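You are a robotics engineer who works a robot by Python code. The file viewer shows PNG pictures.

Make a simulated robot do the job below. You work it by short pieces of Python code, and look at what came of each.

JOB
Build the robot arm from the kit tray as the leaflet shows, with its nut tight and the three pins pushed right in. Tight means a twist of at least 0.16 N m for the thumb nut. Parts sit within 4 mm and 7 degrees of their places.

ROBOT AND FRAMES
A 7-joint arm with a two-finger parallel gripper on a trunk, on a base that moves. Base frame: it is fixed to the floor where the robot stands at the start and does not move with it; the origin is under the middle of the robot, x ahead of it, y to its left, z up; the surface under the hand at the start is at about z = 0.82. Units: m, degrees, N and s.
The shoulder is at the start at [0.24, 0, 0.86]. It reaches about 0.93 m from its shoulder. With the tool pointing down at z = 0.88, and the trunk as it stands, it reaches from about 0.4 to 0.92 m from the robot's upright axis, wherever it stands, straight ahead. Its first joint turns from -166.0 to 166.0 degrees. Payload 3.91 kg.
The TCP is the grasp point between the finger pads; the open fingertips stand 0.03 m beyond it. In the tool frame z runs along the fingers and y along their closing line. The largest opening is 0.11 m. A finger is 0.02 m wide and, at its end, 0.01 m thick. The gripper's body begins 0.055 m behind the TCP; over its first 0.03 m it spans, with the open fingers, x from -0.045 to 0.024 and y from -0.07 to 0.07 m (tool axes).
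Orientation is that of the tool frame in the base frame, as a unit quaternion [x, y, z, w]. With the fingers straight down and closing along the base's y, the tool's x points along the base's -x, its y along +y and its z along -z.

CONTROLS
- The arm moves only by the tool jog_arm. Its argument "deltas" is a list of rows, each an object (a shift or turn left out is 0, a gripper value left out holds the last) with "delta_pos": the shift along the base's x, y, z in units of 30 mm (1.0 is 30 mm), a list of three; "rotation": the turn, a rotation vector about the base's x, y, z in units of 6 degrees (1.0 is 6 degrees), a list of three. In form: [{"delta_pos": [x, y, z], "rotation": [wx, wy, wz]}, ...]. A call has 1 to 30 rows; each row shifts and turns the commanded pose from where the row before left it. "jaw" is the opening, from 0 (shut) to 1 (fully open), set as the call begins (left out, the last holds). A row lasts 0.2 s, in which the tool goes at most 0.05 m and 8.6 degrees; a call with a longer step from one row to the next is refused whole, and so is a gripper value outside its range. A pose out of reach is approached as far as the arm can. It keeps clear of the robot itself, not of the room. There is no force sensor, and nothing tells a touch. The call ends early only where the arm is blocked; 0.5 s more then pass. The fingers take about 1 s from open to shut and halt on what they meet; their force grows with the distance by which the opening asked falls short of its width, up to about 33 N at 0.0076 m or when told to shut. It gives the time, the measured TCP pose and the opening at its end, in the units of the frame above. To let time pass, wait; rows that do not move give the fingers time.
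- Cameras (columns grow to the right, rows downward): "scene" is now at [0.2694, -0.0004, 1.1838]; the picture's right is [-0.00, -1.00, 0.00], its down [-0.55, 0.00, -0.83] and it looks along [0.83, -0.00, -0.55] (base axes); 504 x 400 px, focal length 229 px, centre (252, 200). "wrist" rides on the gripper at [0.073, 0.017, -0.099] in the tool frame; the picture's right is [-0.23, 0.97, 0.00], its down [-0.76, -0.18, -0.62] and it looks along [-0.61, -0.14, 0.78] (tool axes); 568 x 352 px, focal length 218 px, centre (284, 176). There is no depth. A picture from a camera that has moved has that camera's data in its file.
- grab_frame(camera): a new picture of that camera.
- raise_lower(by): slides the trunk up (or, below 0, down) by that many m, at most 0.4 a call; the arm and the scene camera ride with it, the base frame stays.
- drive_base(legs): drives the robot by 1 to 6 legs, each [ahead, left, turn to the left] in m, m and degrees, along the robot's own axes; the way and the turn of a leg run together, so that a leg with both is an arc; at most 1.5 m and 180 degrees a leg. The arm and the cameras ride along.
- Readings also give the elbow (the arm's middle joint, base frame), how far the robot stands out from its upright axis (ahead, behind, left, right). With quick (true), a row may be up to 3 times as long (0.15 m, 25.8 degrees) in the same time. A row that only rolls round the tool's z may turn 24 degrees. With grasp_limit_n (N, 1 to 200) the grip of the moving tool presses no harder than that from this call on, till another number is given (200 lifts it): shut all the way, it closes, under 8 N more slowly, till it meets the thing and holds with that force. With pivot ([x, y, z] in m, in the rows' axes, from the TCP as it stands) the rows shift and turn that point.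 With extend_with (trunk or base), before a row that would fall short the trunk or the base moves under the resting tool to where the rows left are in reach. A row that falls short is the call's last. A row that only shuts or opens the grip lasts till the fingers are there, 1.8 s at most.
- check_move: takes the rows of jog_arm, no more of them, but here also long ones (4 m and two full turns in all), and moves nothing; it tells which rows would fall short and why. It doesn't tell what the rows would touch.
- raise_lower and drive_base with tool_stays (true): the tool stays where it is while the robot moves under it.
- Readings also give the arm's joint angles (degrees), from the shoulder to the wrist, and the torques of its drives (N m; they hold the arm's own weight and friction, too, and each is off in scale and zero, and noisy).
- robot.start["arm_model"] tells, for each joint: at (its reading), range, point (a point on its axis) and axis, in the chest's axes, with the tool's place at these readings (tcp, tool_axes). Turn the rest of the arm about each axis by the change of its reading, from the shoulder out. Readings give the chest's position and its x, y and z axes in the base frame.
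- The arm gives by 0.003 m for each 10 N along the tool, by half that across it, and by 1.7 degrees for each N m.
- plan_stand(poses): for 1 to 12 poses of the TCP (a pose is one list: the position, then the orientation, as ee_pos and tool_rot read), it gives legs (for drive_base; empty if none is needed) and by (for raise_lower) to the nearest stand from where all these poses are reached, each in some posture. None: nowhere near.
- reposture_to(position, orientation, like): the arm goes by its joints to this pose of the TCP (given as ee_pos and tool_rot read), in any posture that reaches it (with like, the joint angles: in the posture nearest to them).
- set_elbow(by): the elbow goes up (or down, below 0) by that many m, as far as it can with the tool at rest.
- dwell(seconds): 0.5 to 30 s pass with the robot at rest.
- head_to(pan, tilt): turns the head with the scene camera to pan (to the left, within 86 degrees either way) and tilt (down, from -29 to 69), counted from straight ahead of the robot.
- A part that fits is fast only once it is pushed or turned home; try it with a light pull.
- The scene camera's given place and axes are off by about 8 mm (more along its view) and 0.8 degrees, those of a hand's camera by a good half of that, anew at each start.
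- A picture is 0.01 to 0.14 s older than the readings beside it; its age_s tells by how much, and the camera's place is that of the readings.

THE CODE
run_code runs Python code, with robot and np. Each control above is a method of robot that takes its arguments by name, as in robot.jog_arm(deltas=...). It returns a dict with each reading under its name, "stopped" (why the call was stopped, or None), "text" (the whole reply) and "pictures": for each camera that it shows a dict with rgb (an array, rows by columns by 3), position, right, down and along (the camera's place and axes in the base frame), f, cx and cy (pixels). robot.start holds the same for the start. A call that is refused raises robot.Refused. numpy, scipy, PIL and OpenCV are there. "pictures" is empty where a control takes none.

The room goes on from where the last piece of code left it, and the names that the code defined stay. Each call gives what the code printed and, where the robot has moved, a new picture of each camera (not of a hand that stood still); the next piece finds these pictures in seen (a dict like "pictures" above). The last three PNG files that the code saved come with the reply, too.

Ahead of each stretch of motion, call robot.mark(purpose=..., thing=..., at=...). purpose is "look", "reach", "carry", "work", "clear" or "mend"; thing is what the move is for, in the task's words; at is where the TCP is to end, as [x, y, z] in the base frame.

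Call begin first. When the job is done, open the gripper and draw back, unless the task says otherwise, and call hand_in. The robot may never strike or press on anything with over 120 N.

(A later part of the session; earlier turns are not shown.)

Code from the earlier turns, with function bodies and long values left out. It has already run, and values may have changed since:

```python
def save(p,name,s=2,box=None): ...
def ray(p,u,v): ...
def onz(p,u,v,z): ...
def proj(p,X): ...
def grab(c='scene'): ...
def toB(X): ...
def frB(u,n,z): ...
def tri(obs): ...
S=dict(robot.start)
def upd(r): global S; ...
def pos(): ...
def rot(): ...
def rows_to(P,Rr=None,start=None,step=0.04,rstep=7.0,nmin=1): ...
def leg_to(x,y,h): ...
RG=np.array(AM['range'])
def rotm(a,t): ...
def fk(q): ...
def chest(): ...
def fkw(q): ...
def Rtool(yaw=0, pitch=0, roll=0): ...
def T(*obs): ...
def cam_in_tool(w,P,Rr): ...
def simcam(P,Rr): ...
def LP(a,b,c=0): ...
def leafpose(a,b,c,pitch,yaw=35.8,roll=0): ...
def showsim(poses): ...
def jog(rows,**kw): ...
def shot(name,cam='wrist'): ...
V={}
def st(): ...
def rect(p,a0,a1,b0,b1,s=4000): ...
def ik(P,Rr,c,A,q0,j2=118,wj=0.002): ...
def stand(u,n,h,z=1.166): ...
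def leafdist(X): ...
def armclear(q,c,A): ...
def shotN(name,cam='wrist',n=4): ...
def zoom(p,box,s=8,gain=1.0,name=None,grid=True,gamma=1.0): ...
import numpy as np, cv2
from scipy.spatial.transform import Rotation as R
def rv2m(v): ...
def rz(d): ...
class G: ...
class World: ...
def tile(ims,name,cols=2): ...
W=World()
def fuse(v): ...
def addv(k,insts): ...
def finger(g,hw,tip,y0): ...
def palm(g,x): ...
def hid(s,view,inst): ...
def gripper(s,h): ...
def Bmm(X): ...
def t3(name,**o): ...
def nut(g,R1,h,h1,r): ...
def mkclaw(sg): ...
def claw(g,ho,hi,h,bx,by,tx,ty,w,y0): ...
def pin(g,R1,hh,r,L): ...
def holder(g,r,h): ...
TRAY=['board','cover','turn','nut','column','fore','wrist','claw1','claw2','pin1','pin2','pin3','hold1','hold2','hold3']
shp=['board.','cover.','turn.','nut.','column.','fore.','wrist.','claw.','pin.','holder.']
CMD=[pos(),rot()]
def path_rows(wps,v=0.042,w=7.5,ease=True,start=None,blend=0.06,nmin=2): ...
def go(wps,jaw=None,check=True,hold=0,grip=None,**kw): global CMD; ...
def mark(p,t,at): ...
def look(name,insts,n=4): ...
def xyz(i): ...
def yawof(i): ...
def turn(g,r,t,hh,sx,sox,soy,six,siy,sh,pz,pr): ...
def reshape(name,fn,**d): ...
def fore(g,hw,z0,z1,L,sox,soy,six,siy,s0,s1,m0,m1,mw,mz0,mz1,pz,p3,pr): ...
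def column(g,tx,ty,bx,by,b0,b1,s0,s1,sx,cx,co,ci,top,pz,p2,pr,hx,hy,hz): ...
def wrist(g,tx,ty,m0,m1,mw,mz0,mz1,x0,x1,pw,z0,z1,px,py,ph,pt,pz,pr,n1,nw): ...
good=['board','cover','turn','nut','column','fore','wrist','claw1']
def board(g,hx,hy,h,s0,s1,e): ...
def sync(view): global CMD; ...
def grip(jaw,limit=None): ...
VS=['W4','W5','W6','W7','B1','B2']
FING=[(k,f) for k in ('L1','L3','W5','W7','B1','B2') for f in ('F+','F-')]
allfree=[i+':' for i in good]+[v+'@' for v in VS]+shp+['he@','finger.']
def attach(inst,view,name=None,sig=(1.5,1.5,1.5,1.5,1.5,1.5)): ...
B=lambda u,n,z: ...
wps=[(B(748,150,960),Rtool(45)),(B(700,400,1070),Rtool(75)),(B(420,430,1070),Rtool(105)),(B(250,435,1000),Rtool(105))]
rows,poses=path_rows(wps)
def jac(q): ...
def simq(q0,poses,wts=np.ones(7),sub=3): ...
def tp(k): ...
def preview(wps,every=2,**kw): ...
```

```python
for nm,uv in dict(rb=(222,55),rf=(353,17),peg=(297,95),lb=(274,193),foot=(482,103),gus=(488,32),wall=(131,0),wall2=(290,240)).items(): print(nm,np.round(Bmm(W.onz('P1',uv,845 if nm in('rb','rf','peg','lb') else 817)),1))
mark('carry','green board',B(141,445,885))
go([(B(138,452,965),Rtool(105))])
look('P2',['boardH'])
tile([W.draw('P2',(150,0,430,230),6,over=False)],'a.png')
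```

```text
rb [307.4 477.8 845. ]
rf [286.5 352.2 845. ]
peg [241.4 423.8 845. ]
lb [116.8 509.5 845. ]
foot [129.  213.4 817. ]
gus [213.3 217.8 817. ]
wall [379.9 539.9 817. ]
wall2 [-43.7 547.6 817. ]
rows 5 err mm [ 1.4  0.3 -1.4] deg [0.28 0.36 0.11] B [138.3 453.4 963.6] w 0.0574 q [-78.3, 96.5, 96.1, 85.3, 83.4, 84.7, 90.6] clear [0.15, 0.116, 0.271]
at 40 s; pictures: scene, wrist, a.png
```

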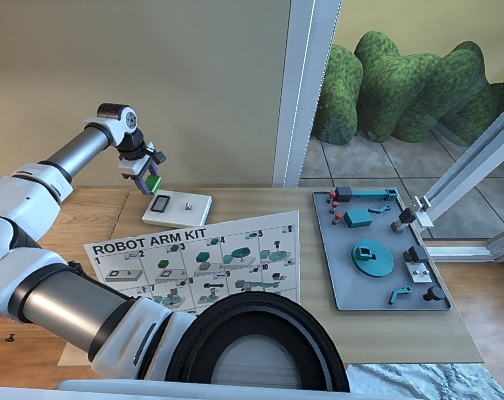

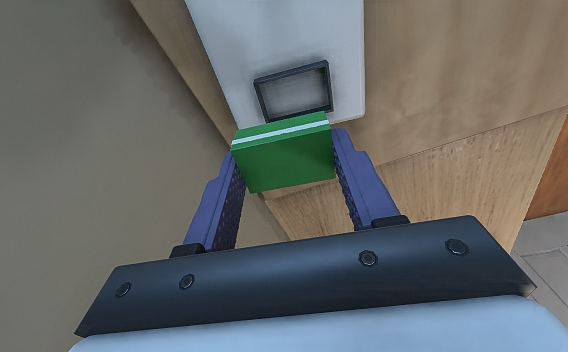

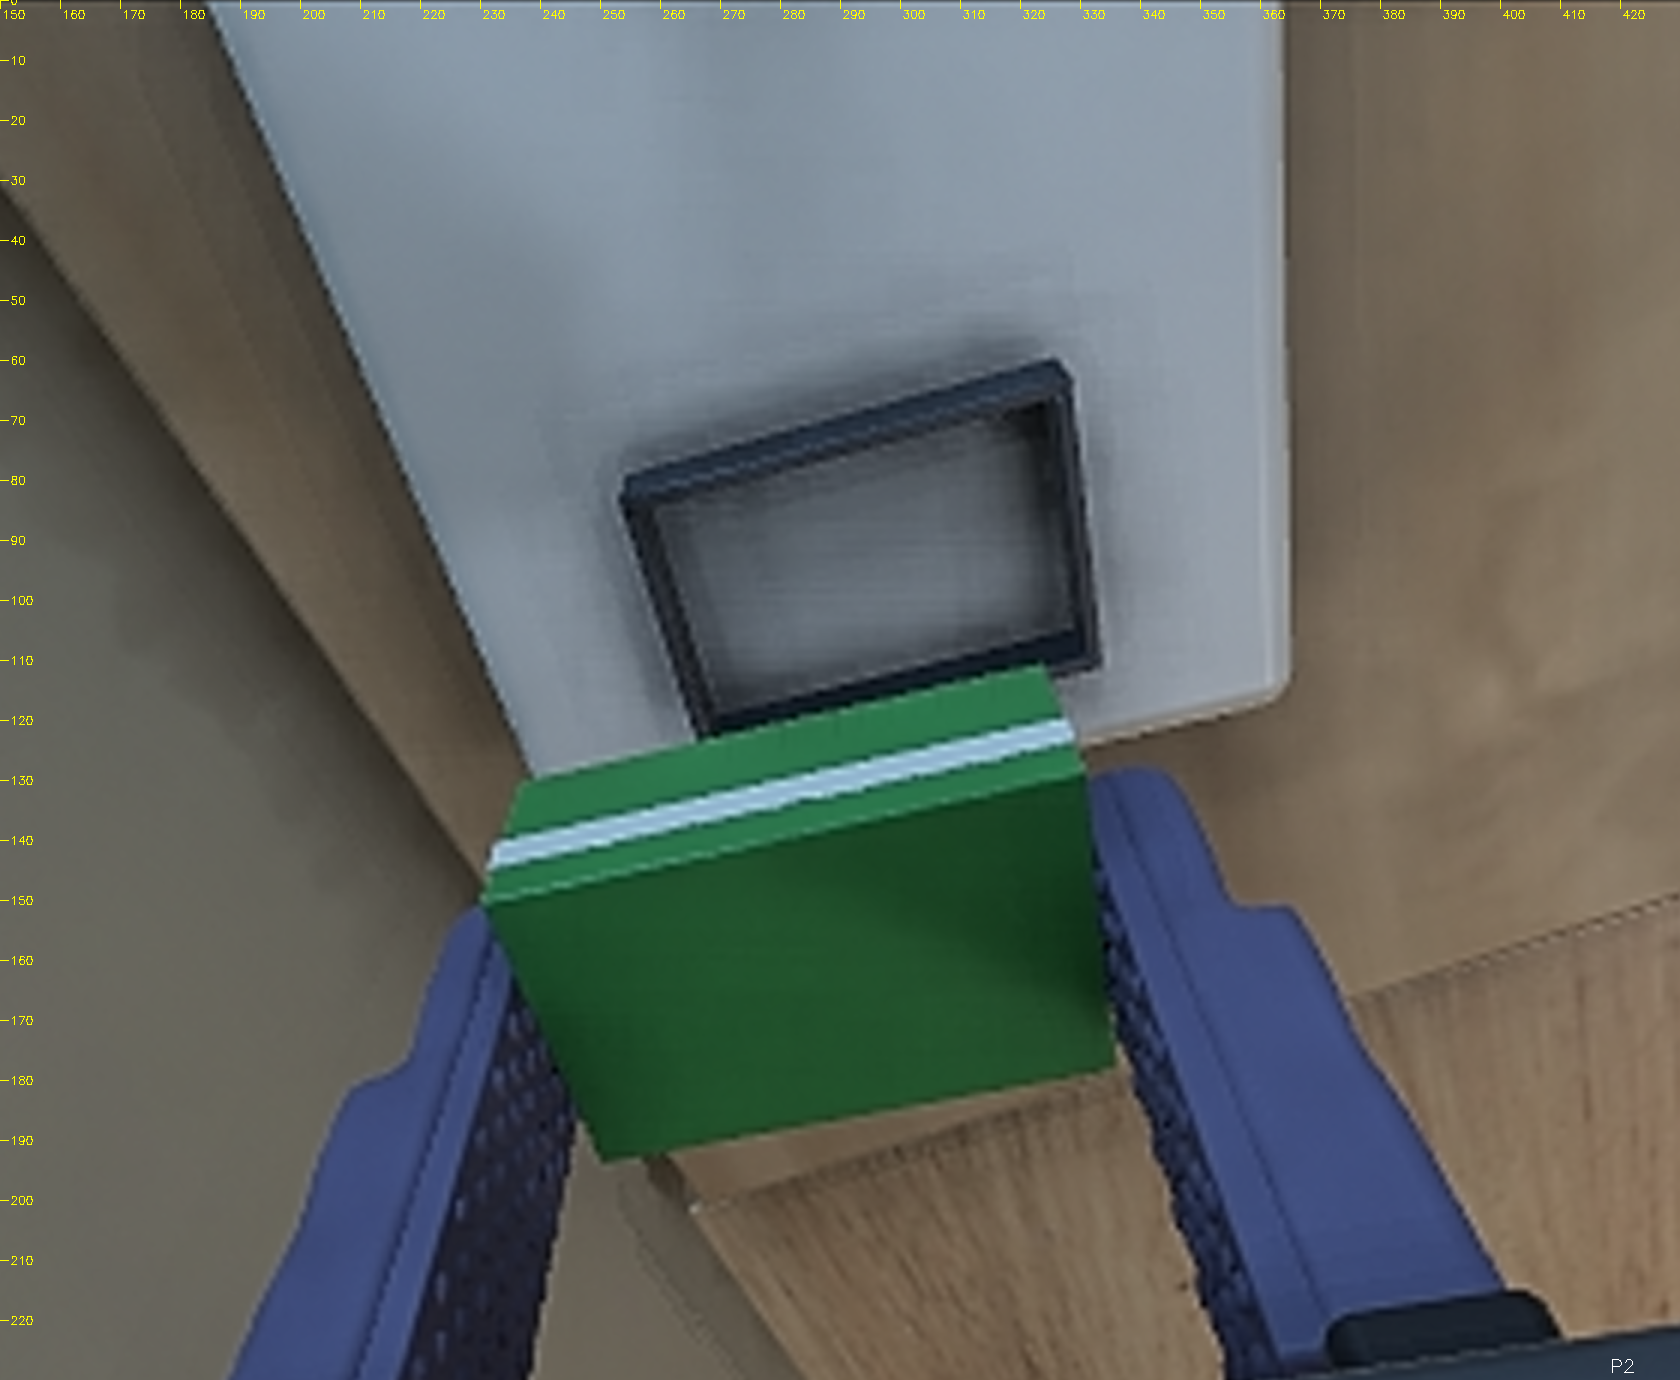

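```python
def plate(g,x0,x1,hy,r,fx,fox,foy,fw,fh,ph,pz,sr,sz):
    c=8
    for y in (-hy+r,hy-r): g.sil.append((x0+c,y,-r,x1-c,y,-r,r))
    for x in (x0+r,x1-r): g.sil.append((x,-hy+c,-r,x,hy-c,-r,r))
    g.boxes.append(((x0+r*.5,-hy+r*.5,-28),(x1-r*.5,hy-r*.5,0.2),None)); g.boxes.append(((x0,-hy,-28),(x1,hy,-r-0.5),None))
    g.box(fx-fox,fx+fox,-foy,foy,0,fh,solid=False); g.box(fx-fox+fw,fx+fox-fw,-foy+fw,foy-fw,0,fh,vert=False,solid=False)
    for sg in (1,-1):
        g.boxes.append(((fx+sg*fox,-foy,0),(fx+sg*(fox-fw),foy,fh),None)); g.boxes.append(((fx-fox,sg*foy,0),(fx+fox,sg*(foy-fw),fh),None))
    g.box(-ph,ph,-ph,ph,0,pz); g.cyl((0,0,0),sr,pz,sz,top=False,bot=False)
fc=np.array([W.onz('P2',uv,853) for uv in ((253.3,83),(328.5,63.5),(333.5,111))]); print([np.round(Bmm(x),1) for x in fc],np.linalg.norm(fc[1]-fc[0]),np.linalg.norm(fc[2]-fc[1]),np.degrees(np.arctan2(*(fc[0]-fc[1])[1::-1])))
peg=W.onz('P1',(297,96.5),855); print(Bmm(peg),np.linalg.norm((fc[0]+fc[2])/2-peg))
W.shape('plate',plate,x0=(-135,5),x1=(57,4),hy=(64,3),r=(4,1),fx=(-96,4),fox=21.5,foy=32.5,fw=(3,1),fh=9,ph=7.5,pz=11,sr=(4,1),sz=(24,3))
W.place('plate','plate',(peg[0],peg[1],845),-74.5,sig=(8,8,6,1e-3,1e-3,5))
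for v in ('P1','P2'): W.views[v]['insts']=['F+','F-','PALM','boardH','plate']
W.fit([(v,'plate') for v in ('P1','P2')],['plate:'],rads=(4,3,2)); W.show('plate:')
W.fit([(v,i) for v in ('P1','P2') for i in ('plate','boardH')],['plate:','plate.','boardH:','P1@','P2@'],rads=(3,2,1.3,1.3)); W.show('plate:','plate.','boardH:','P1@','P2@')
tile([W.draw('P1',(215,5,365,200),6.5,insts=['plate','boardH']),W.draw('P2',(220,5,370,200),6.5,insts=['plate','boardH'])],'a.png')
```

```text
[array([169.4, 470. , 853. ]), array([158.2, 404.8, 853. ]), array([116.1, 411.8, 853. ])] 66.19451241755796 42.61509538952419 15.36725432234338
[243.3307 423.7227 855.    ] 102.05562804063621
fit: n 703 median |r| 0.37 px
plate: x=962.47(0.06) y=-41.69(0.06) z=850.95(0.12) yaw=-74.35(0.04)
fit: n 1207 median |r| 0.13 px
plate: x=960.94(0.42) y=-35.68(0.63) z=841.49(1.84) yaw=-74.07(0.09)
plate. x0=-135.38(0.98) x1=63.79(0.62) hy=66.47(0.52) r=3.99(0.98) fx=-91.46(0.66) fox=23.40(0.22) foy=33.27(0.30) fw=3.90(0.11) fh=10.42(0.52) ph=8.28(0.17) pz=8.59(1.00) sr=3.65(0.58) sz=24.00(3.00)
boardH: x=0.77(0.10) y=-0.33(0.12) z=42.69(0.14) rx=0.39(0.33) ry=0.23(0.12) yaw=-0.00(0.19)
P1@ x=0.28(0.40) y=0.62(0.47) z=1.19(0.39) a=0.12(0.09) b=-0.00(0.09) c=-0.02(0.08)
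P2@ x=-0.28(0.40) y=-0.64(0.47) z=-1.16(0.39) a=-0.01(0.09) b=0.00(0.09) c=-0.01(0.08)
at 40 s; pictures: a.png
```

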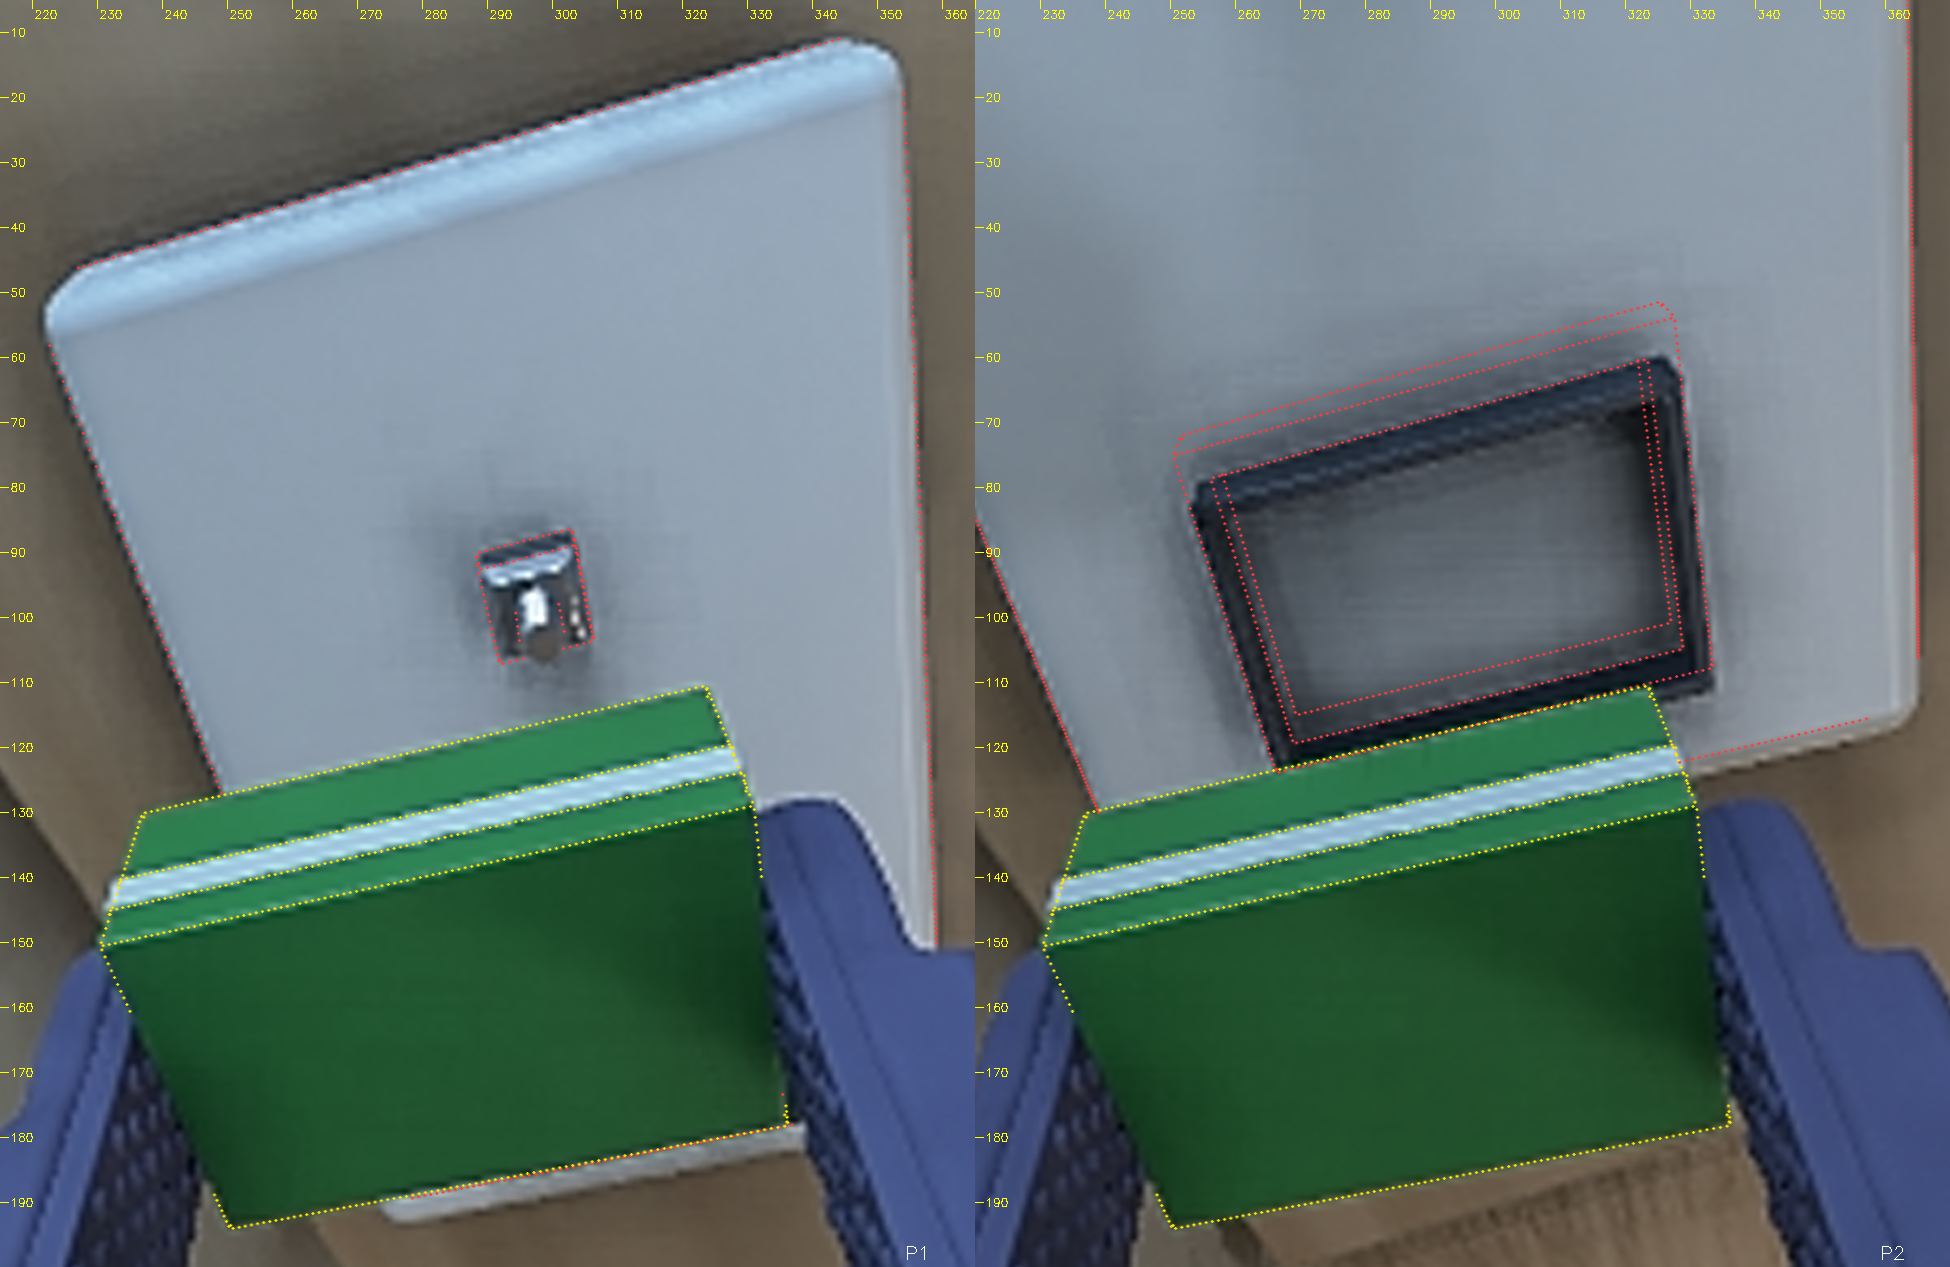

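```python
def zero(*vs):
    for v in vs:
        for k in 'xyzabc': W.p[v+'@'+k]=0.
zero('P1','P2')
W.place('plate','plate',(961.5,-38.5,845),-74.2,sig=(8,8,6,1e-3,1e-3,5))
for v,uv,z in (('P2',(253.3,83),9),('P2',(328.5,63.5),9),('P2',(333.5,111),9),('P2',(254.5,79),0),('P2',(326,59.7),0),('P2',(345,120.8),-1),('P1',(300,188),-1),('P1',(288.7,90.3),0),('P1',(302.7,86.7),0)): print(np.round(W.onplane(v,uv,'plate',2,z),1))
W.shape('plate',plate,x0=(-141,5),x1=(60,4),hy=(65,3),r=(4,1),fx=(-101,4),fox=22,foy=33,fw=(3.3,1),fh=9,ph=8,pz=9,sr=(4,1),sz=(24,3))
W.fit([(v,i) for v in ('P1','P2') for i in ('plate','boardH')],['plate:','plate.','boardH:','P1@','P2@'],rads=(2.5,2,1.3,1.3)); W.show('plate:','plate.','boardH:','P1@','P2@')
tile([W.draw('P1',(215,5,365,200),6.5,insts=['plate','boardH']),W.draw('P2',(220,5,370,200),6.5,insts=['plate','boardH'])],'a.png')
```

```text
[-78.1  33.4   9. ]
[-78.6 -32.5   9. ]
[-121.   -32.4    9. ]
[-77.3  32.9   0. ]
[-77.3 -32.    0. ]
[-139.1  -44.3   -1. ]
[-137.4   23.6   -1. ]
[7.4 7.4 0. ]
[ 7.4 -8.1  0. ]
fit: n 1183 median |r| 0.12 px
plate: x=961.45(0.41) y=-38.05(0.57) z=846.69(1.72) yaw=-74.05(0.09)
plate. x0=-138.86(0.99) x1=60.13(0.56) hy=64.88(0.50) r=3.63(0.94) fx=-97.34(0.67) fox=21.01(0.19) foy=32.03(0.26) fw=2.04(0.11) fh=12.97(0.43) ph=8.13(0.17) pz=7.82(0.95) sr=4.13(0.77) sz=24.00(3.00)
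boardH: x=0.77(0.10) y=-0.33(0.12) z=42.69(0.14) rx=0.39(0.33) ry=0.22(0.12) yaw=-0.00(0.19)
P1@ x=0.35(0.40) y=0.23(0.47) z=0.74(0.39) a=0.04(0.09) b=-0.02(0.09) c=-0.00(0.08)
P2@ x=-0.35(0.40) y=-0.23(0.47) z=-0.76(0.39) a=0.03(0.09) b=0.06(0.08) c=-0.03(0.08)
at 40 s; pictures: a.png
```

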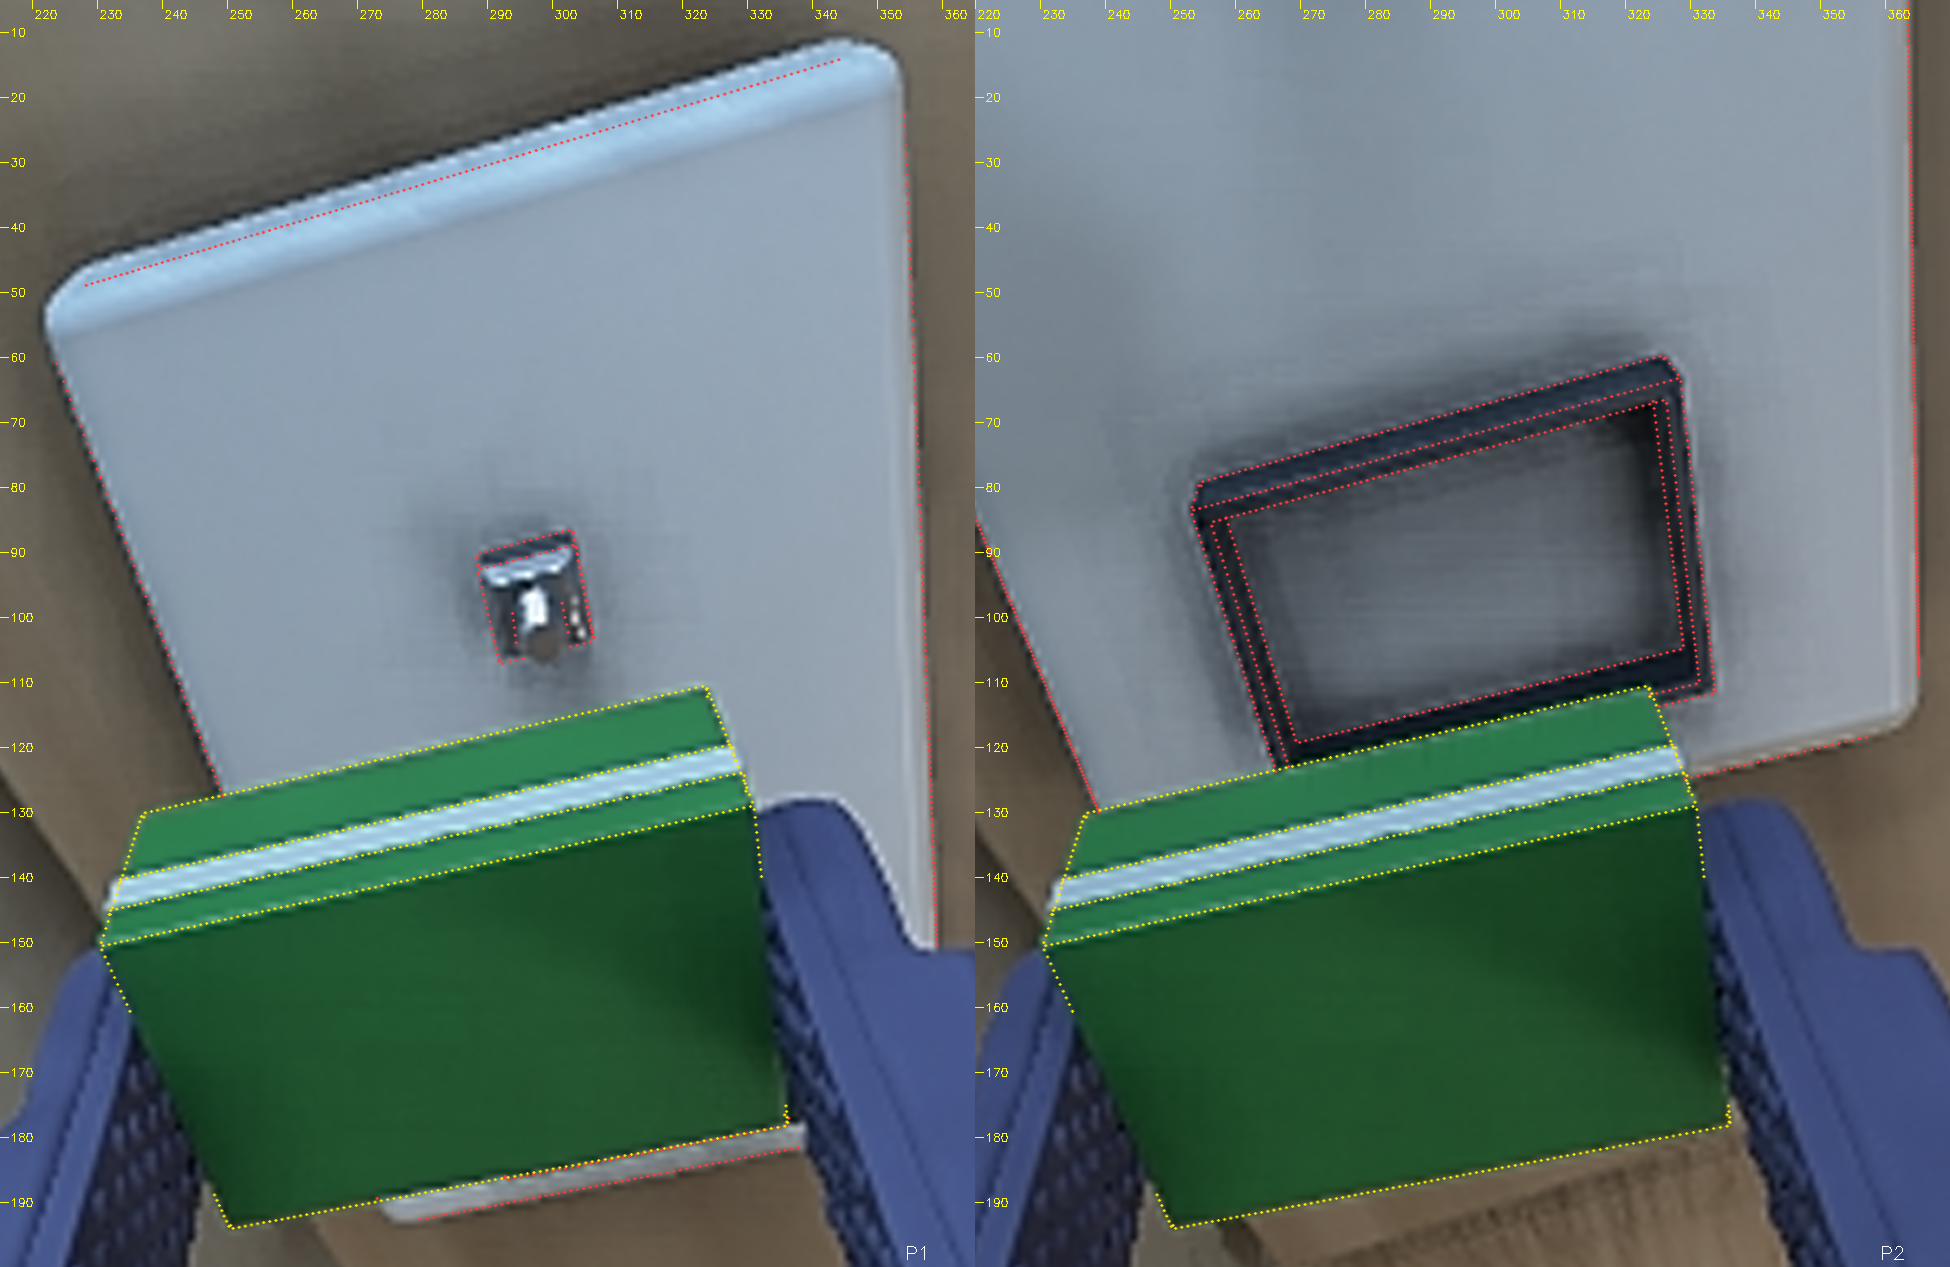

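```python
def plate(g,x0,x1,hy,r,fx,fox,foy,fw,fh,ph,pz,sr,sz,H):
    c=8
    for y in (-hy+r,hy-r): g.sil.append((x0+c,y,-r,x1-c,y,-r,r))
    g.sil.append((x0+r,-hy+c,-r,x0+r,hy-c,-r,r)); g.sil.append((x1-r,-hy+c,-H+r,x1-r,hy-c,-H+r,r))
    g.boxes.append(((x0+r*.5,-hy+r*.5,-H+r*.5),(x1-r*.5,hy-r*.5,0.2),None)); g.boxes.append(((x0,-hy,-H+r+.5),(x1,hy,-r-0.5),None))
    g.box(fx-fox,fx+fox,-foy,foy,0,fh,solid=False); g.box(fx-fox+fw,fx+fox-fw,-foy+fw,foy-fw,0,fh,vert=False,solid=False)
    for sg in (1,-1):
        g.boxes.append(((fx+sg*fox,-foy,0),(fx+sg*(fox-fw),foy,fh),None)); g.boxes.append(((fx-fox,sg*foy,0),(fx+fox,sg*(foy-fw),fh),None))
    g.box(-ph,ph,-ph,ph,0,pz); g.cyl((0,0,0),sr,pz,sz,top=False,bot=False)
reshape('plate',plate,H=(29,1.5),x1=(61,3),fw=(2.3,.5),r=(4,.7))
W.fit([(v,i) for v in ('P1','P2') for i in ('plate','boardH')],['plate:','plate.','boardH:','P1@','P2@'],rads=(2,1.3,1.3)); W.show('plate:','plate.','boardH:','P1@','P2@')
def held(name):
    I=W.inst[name]; g=lambda k:W.p[name+':'+k]
    return np.array([g('x'),g('y'),g('z')]),rz(g('yaw'))@rv2m(np.radians([g('rx'),g('ry'),0]))@I['R0']
def tool_for(name,ref,off,yaw=0,Q=None):
    """tool pose that puts held part `name` at offset off (mm) and yaw in the frame of ref"""
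    o,M=W.pose(ref); th,Mh=held(name); Mt=M@(rz(yaw) if Q is None else Q)@Mh.T
    return (o+M@np.array(off,float)-Mt@th)/1000,R.from_matrix(Mt)
def rel(name,ref,view):
    o,M=W.pose(ref,view); t,Q=W.pose(name,view); return np.round(M.T@(t-o),2),np.round(R.from_matrix(M.T@Q).as_euler('xyz',degrees=True),2)
print(rel('boardH','plate','P2'))
sync('P2')
tg=tool_for('boardH','plate',(W.p['plate.fx'],0,20),180); print(tg[0],tg[1].as_matrix())
preview([tg,tool_for('boardH','plate',(W.p['plate.fx'],0,0),180)],every=1)
```

```text
fit: n 1178 median |r| 0.12 px
plate: x=961.43(0.41) y=-38.00(0.56) z=846.97(1.55) yaw=-74.04(0.09)
plate. x0=-138.70(0.85) x1=60.62(0.55) hy=64.84(0.44) r=3.80(0.67) fx=-97.11(0.59) fox=20.94(0.17) foy=31.97(0.23) fw=2.00(0.11) fh=13.03(0.41) ph=8.15(0.17) pz=7.46(0.93) sr=4.91(0.61) sz=24.00(2.00) H=28.99(1.50)
boardH: x=0.77(0.10) y=-0.33(0.12) z=42.69(0.14) rx=0.39(0.33) ry=0.23(0.12) yaw=-0.00(0.19)
P1@ x=0.33(0.40) y=0.27(0.46) z=0.74(0.39) a=0.04(0.09) b=-0.02(0.09) c=-0.00(0.08)
P2@ x=-0.33(0.40) y=-0.27(0.46) z=-0.75(0.39) a=0.03(0.09) b=0.07(0.08) c=-0.03(0.08)
(array([-104.59,   12.12,   73.98]), array([ -0.25,   0.13, 179.04]))
sync [ 1.24 -0.52 -1.35] [0.4  0.38 0.08]
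[0.9347 0.0557 0.9097] [[ 0.2761 -0.9611 -0.0116]
 [-0.9611 -0.2762  0.0077]
 [-0.0106  0.009  -0.9999]]
0 [141. 449. 947.] [-79.  95.  97.  86.  85.  83.  90.] [0.146, 0.106, 0.267]
1 [144. 442. 917.] [-79.  93.  99.  88.  87.  81.  88.] [0.139, 0.088, 0.26]
2 [145. 440. 897.] [-79.  92. 101.  88.  88.  80.  88.] [0.132, 0.075, 0.258]
3 [145. 440. 890.] [-79.  91. 101.  88.  89.  79.  88.] [0.129, 0.071, 0.258]
every row is in reach
at 40 s; pictures: scene, wrist
```

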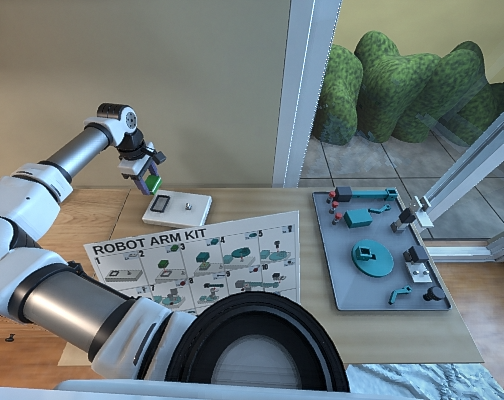

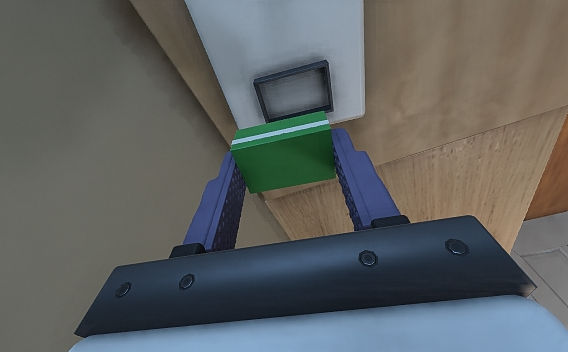

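```python
def snap(M):
    Q=np.round(M); 
    return Q if abs(np.linalg.det(Q))==1 and np.abs(Q-M).max()<0.2 else M
def attach(inst,view,name=None,sig=(1.5,1.5,1.5,1.5,1.5,1.5),flat=True):
    t,M=W.tool(view); o,Q=W.pose(inst,view); name=name or inst+'H'; R0=M.T@Q
    if flat: R0=snap(R0); sig=(1.5,1.5,1.5,0.1,1.0,0.1)
    W.place(name,W.inst[inst]['shape'],M.T@(o-t),0,parent='tool',R0=R0,sig=sig); return name
attach('board','B3')
W.fit([(v,'boardH') for v in ('B3','P1','P2')],['boardH:'],rads=(2,1.3)); W.show('boardH:')
mark('carry','green board',tg[0])
r=upd(robot.set_elbow(by=0.11)); st()
tg=tool_for('boardH','plate',(W.p['plate.fx'],0,20),180)
go([tg],v=0.025)
look('P3',['boardH','plate'])
PV=['P1','P2','P3']
W.fit([('P3','plate')],['P3@'],rads=(3,2)); W.show('P3@')
W.fit([(v,i) for v in PV for i in ('plate','boardH')],['plate:','plate.','boardH:']+[v+'@' for v in PV],rads=(2,1.3,1.3)); W.show('plate:','plate.','boardH:',*[v+'@' for v in PV])
print(rel('boardH','plate','P3'))
tile([W.draw('P3',(190,40,410,210),8,insts=['plate','boardH'])],'a.png')
```

```text
fit: n 788 median |r| 0.15 px
boardH: x=0.53(0.08) y=-0.57(0.06) z=43.01(0.12) rx=0.05(0.09) ry=0.39(0.11) yaw=-0.09(0.06)
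pos [0.9444 0.0675 0.9637] B [0.138  0.4537 0.9637] q [-71.4, 116.2, 120.9, 85.1, 58.7, 65.2, 97.6] w 0.0574 elbow [0.6484, -0.0914, 1.3054] tq [-0.81, 18.71, -8.19, -3.29, 0.04, 0.23, 0.15] t 41.3
rows 4 err mm [-1.2  2.4  0. ] deg [0.01 0.14 0.23] B [141.9 439.3 910. ] w 0.0574 q [-74.2, 108.9, 118.4, 88.2, 68.4, 64.1, 91.8] clear [0.194, 0.14, 0.256]
fit: n 416 median |r| 0.11 px
P3@ x=0.38(0.13) y=-0.30(0.09) z=-0.14(0.08) a=-0.02(0.08) b=0.04(0.08) c=-0.01(0.04)
fit: n 1846 median |r| 0.11 px
plate: x=961.33(0.34) y=-37.96(0.48) z=847.07(1.14) yaw=-74.03(0.07)
plate. x0=-138.76(0.70) x1=60.60(0.48) hy=64.82(0.35) r=3.80(0.63) fx=-97.25(0.51) fox=20.93(0.15) foy=32.02(0.19) fw=1.99(0.08) fh=12.79(0.22) ph=8.15(0.17) pz=7.44(0.93) sr=4.90(0.61) sz=24.00(2.00) H=28.99(1.50)
boardH: x=0.87(0.08) y=-0.18(0.06) z=42.63(0.11) rx=0.09(0.09) ry=0.70(0.10) yaw=-0.09(0.06)
P1@ x=0.24(0.36) y=0.30(0.43) z=0.76(0.37) a=0.05(0.09) b=-0.01(0.09) c=0.00(0.08)
P2@ x=-0.46(0.33) y=-0.13(0.36) z=-0.69(0.32) a=0.04(0.09) b=0.07(0.08) c=-0.02(0.07)
P3@ x=0.22(0.33) y=-0.17(0.34) z=-0.08(0.37) a=0.00(0.08) b=0.03(0.08) c=-0.00(0.07)
(array([-98.42,  -0.73,  20.84]), array([   0.1 ,    0.29, -179.76]))
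at 43 s; pictures: scene, wrist, a.png
```

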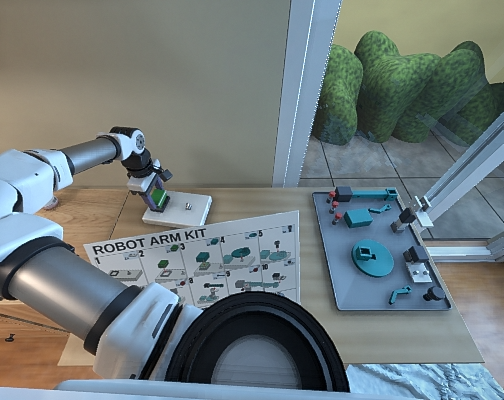

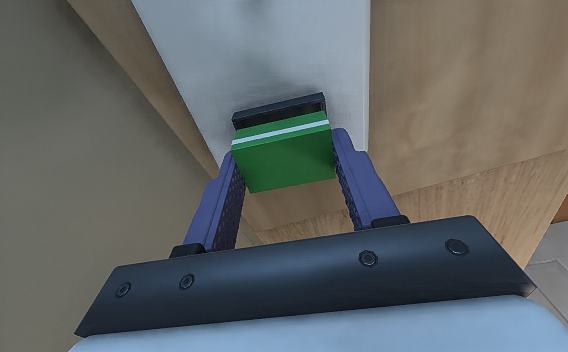

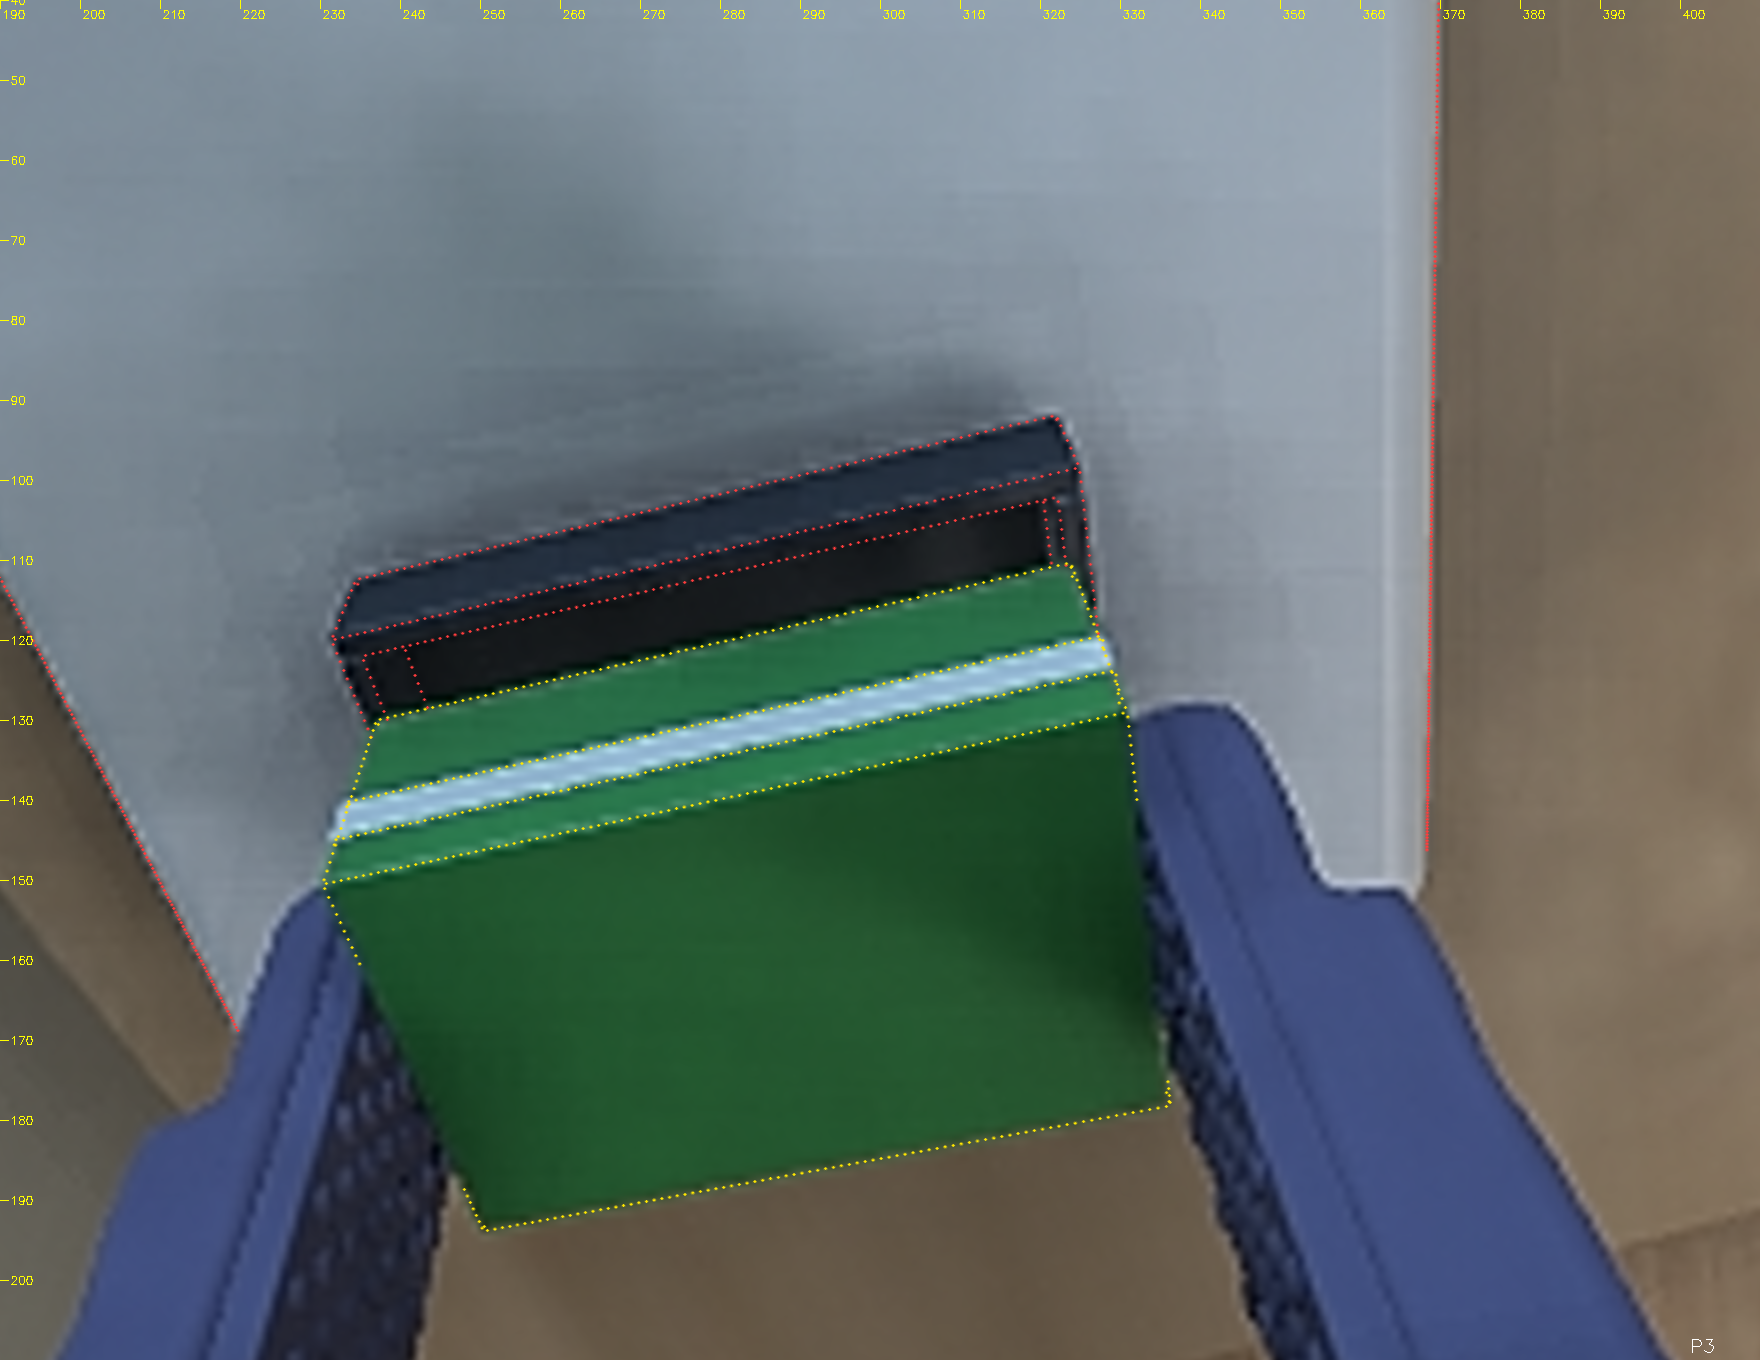

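```python
sync('P3'); fx=W.p['plate.fx']
def at_(name,ref,off,yaw=0,Q=None,keepR=True):
    P,Rr=tool_for(name,ref,off,yaw,Q)
    if keepR:
        o,M=W.pose(ref); th,Mh=held(name); Rr=CMD[1]; P=(o+M@np.array(off,float)-Rr.as_matrix()@th)/1000
    return P,Rr
go([at_('boardH','plate',(fx,0,16),180),at_('boardH','plate',(fx,0,2.5),180)],v=0.006,blend=0.002)
look('P4',['boardH','plate'])
W.place('boardH2','board',held('boardH')[0],0,parent='tool',R0=held('boardH')[1],sig=(1.5,1.5,1.5,1,1,1))
W.views['P4']['insts']=['F+','F-','PALM','boardH2','plate']
W.fit([('P4','plate'),('P4','boardH2')],['P4@','boardH2:'],rads=(3,2,1.3)); W.show('P4@','boardH2:')
print(rel('boardH2','plate','P4'),S['joint torques'])
tile([W.draw('P4',(190,40,410,210),8,insts=['plate','boardH2'])],'a.png')
```

```text
sync [-0.79  1.55  0.56] [-0.02  0.14  0.24]
rows 5 err mm [-0.5  1.4  2.4] deg [ 0.05 -0.17 -0.1 ] B [142.6 440.  894.6] w 0.0574 q [-73.6, 107.4, 119.4, 87.8, 69.6, 62.9, 91.3] clear [0.185, 0.13, 0.257]
fit: n 675 median |r| 0.11 px
P4@ x=0.87(0.10) y=-0.75(0.07) z=0.31(0.07) a=-0.01(0.07) b=-0.03(0.08) c=0.02(0.04)
boardH2: x=1.53(0.20) y=-0.06(0.18) z=42.16(0.23) rx=0.19(0.45) ry=0.84(0.23) yaw=0.00(0.27)
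(array([-96.52,   0.4 ,   5.19]), array([  -0.24,    1.13, -179.82])) [-0.07, 17.73, -7.89, -1.5, 0.11, -0.1, 0.06]
at 44 s; pictures: scene, wrist, a.png
```

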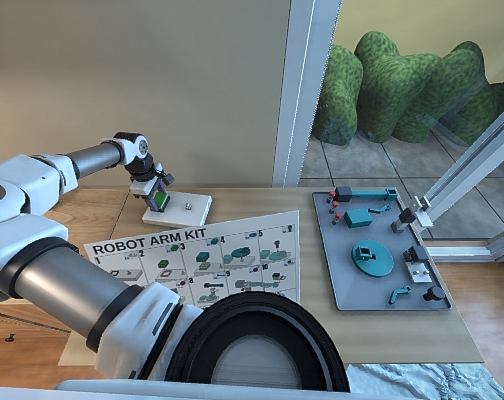

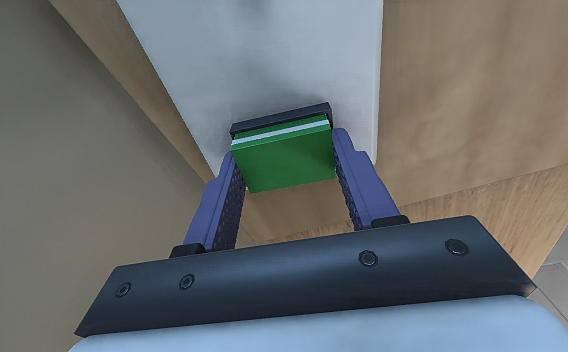

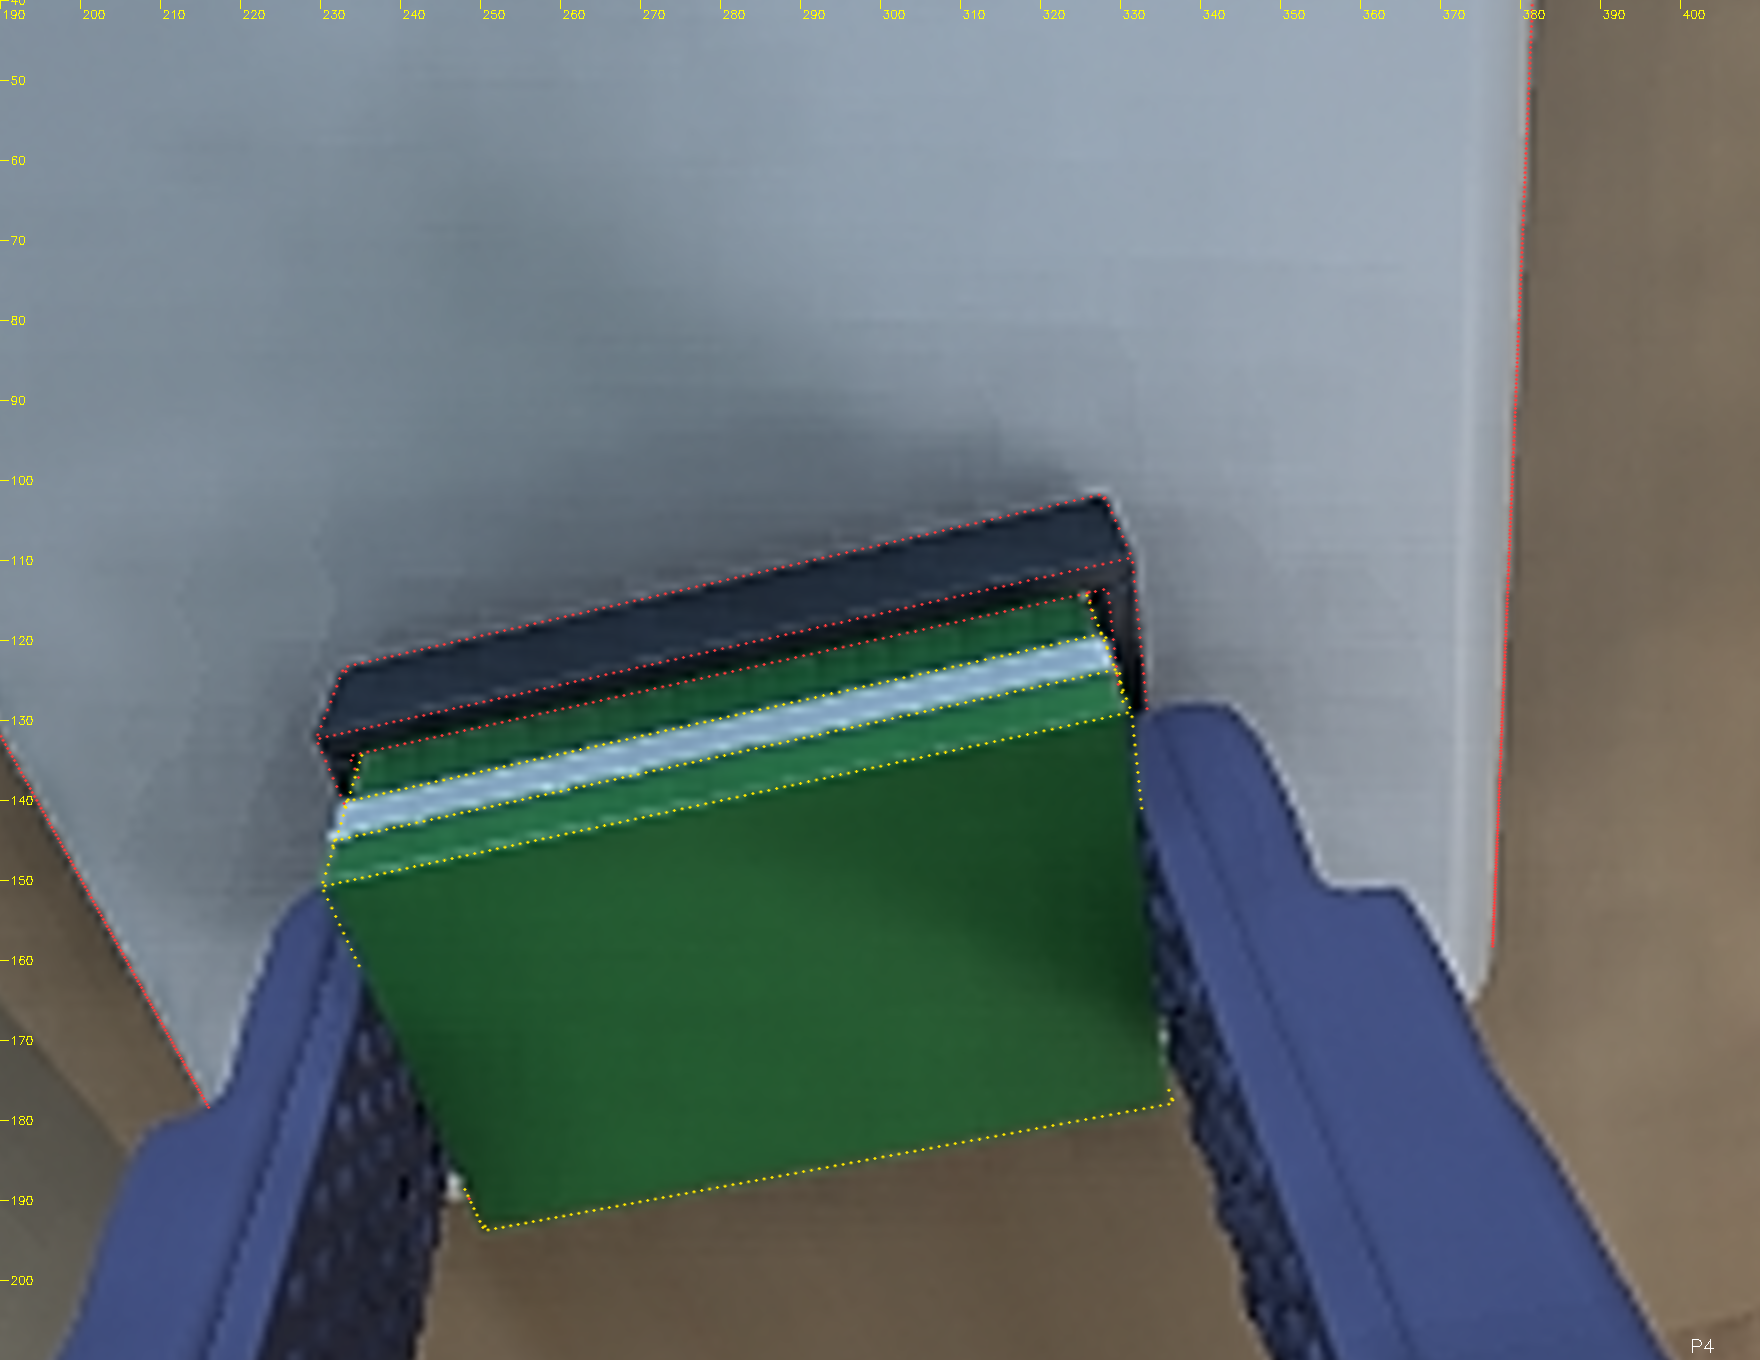

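```python
def shift(d): return (CMD[0]+np.array(d,float)/1000,CMD[1])
mark('work','green board',CMD[0]-[0,0,0.003])
go([shift((0,0,-3))],v=0.006)
look('P5',['boardH2','plate'])
W.fit([('P5','plate'),('P5','boardH2')],['P5@','boardH2:'],rads=(3,2,1.3)); W.show('P5@','boardH2:')
print(rel('boardH2','plate','P5'),S['joint torques'], W.tool('P5')[0]-W.tool('P4')[0])
for v in ('P2','P3','P4','P5'): print(v,V[v]['chest'][0],W.tool(v)[0],(V[v]['chest'][0]+V[v]['chest'][1]@fk(V[v]['q'])[0])*1000)
```

```text
rows 2 err mm [-0.5  1.4  5.4] deg [ 0.12 -0.07 -0.1 ] B [142.6 440.  894.6] w 0.0574 q [-73.6, 107.4, 119.5, 87.8, 69.7, 62.8, 91.2] clear [0.185, 0.13, 0.257]
fit: n 676 median |r| 0.10 px
P5@ x=0.97(0.10) y=-0.79(0.07) z=0.29(0.07) a=-0.00(0.07) b=-0.05(0.08) c=0.02(0.04)
boardH2: x=1.50(0.20) y=-0.09(0.19) z=42.20(0.23) rx=0.23(0.46) ry=0.83(0.23) yaw=0.03(0.27)
(array([-96.55,   0.47,   5.14]), array([  -0.28,    1.02, -179.83])) [1.56, 13.86, -6.34, -0.81, -0.24, -0.07, 0.12] [ 0.0517 -0.0659 -0.0126]
P2 [ 0.5454 -0.4615  1.1611] [943.9627  66.3891 963.708 ] [942.9881  66.8787 962.8742]
P3 [ 0.5447 -0.4624  1.1603] [933.3673  56.9972 910.5463] [932.3731  56.9066 909.7305]
P4 [ 0.5445 -0.4626  1.1604] [934.7942  56.1207 894.4269] [933.7373  56.0474 893.5812]
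P5 [ 0.5449 -0.462   1.1604] [934.8459  56.0548 894.4143] [933.7366  57.2777 893.2691]
at 44 s; pictures: scene, wrist
```

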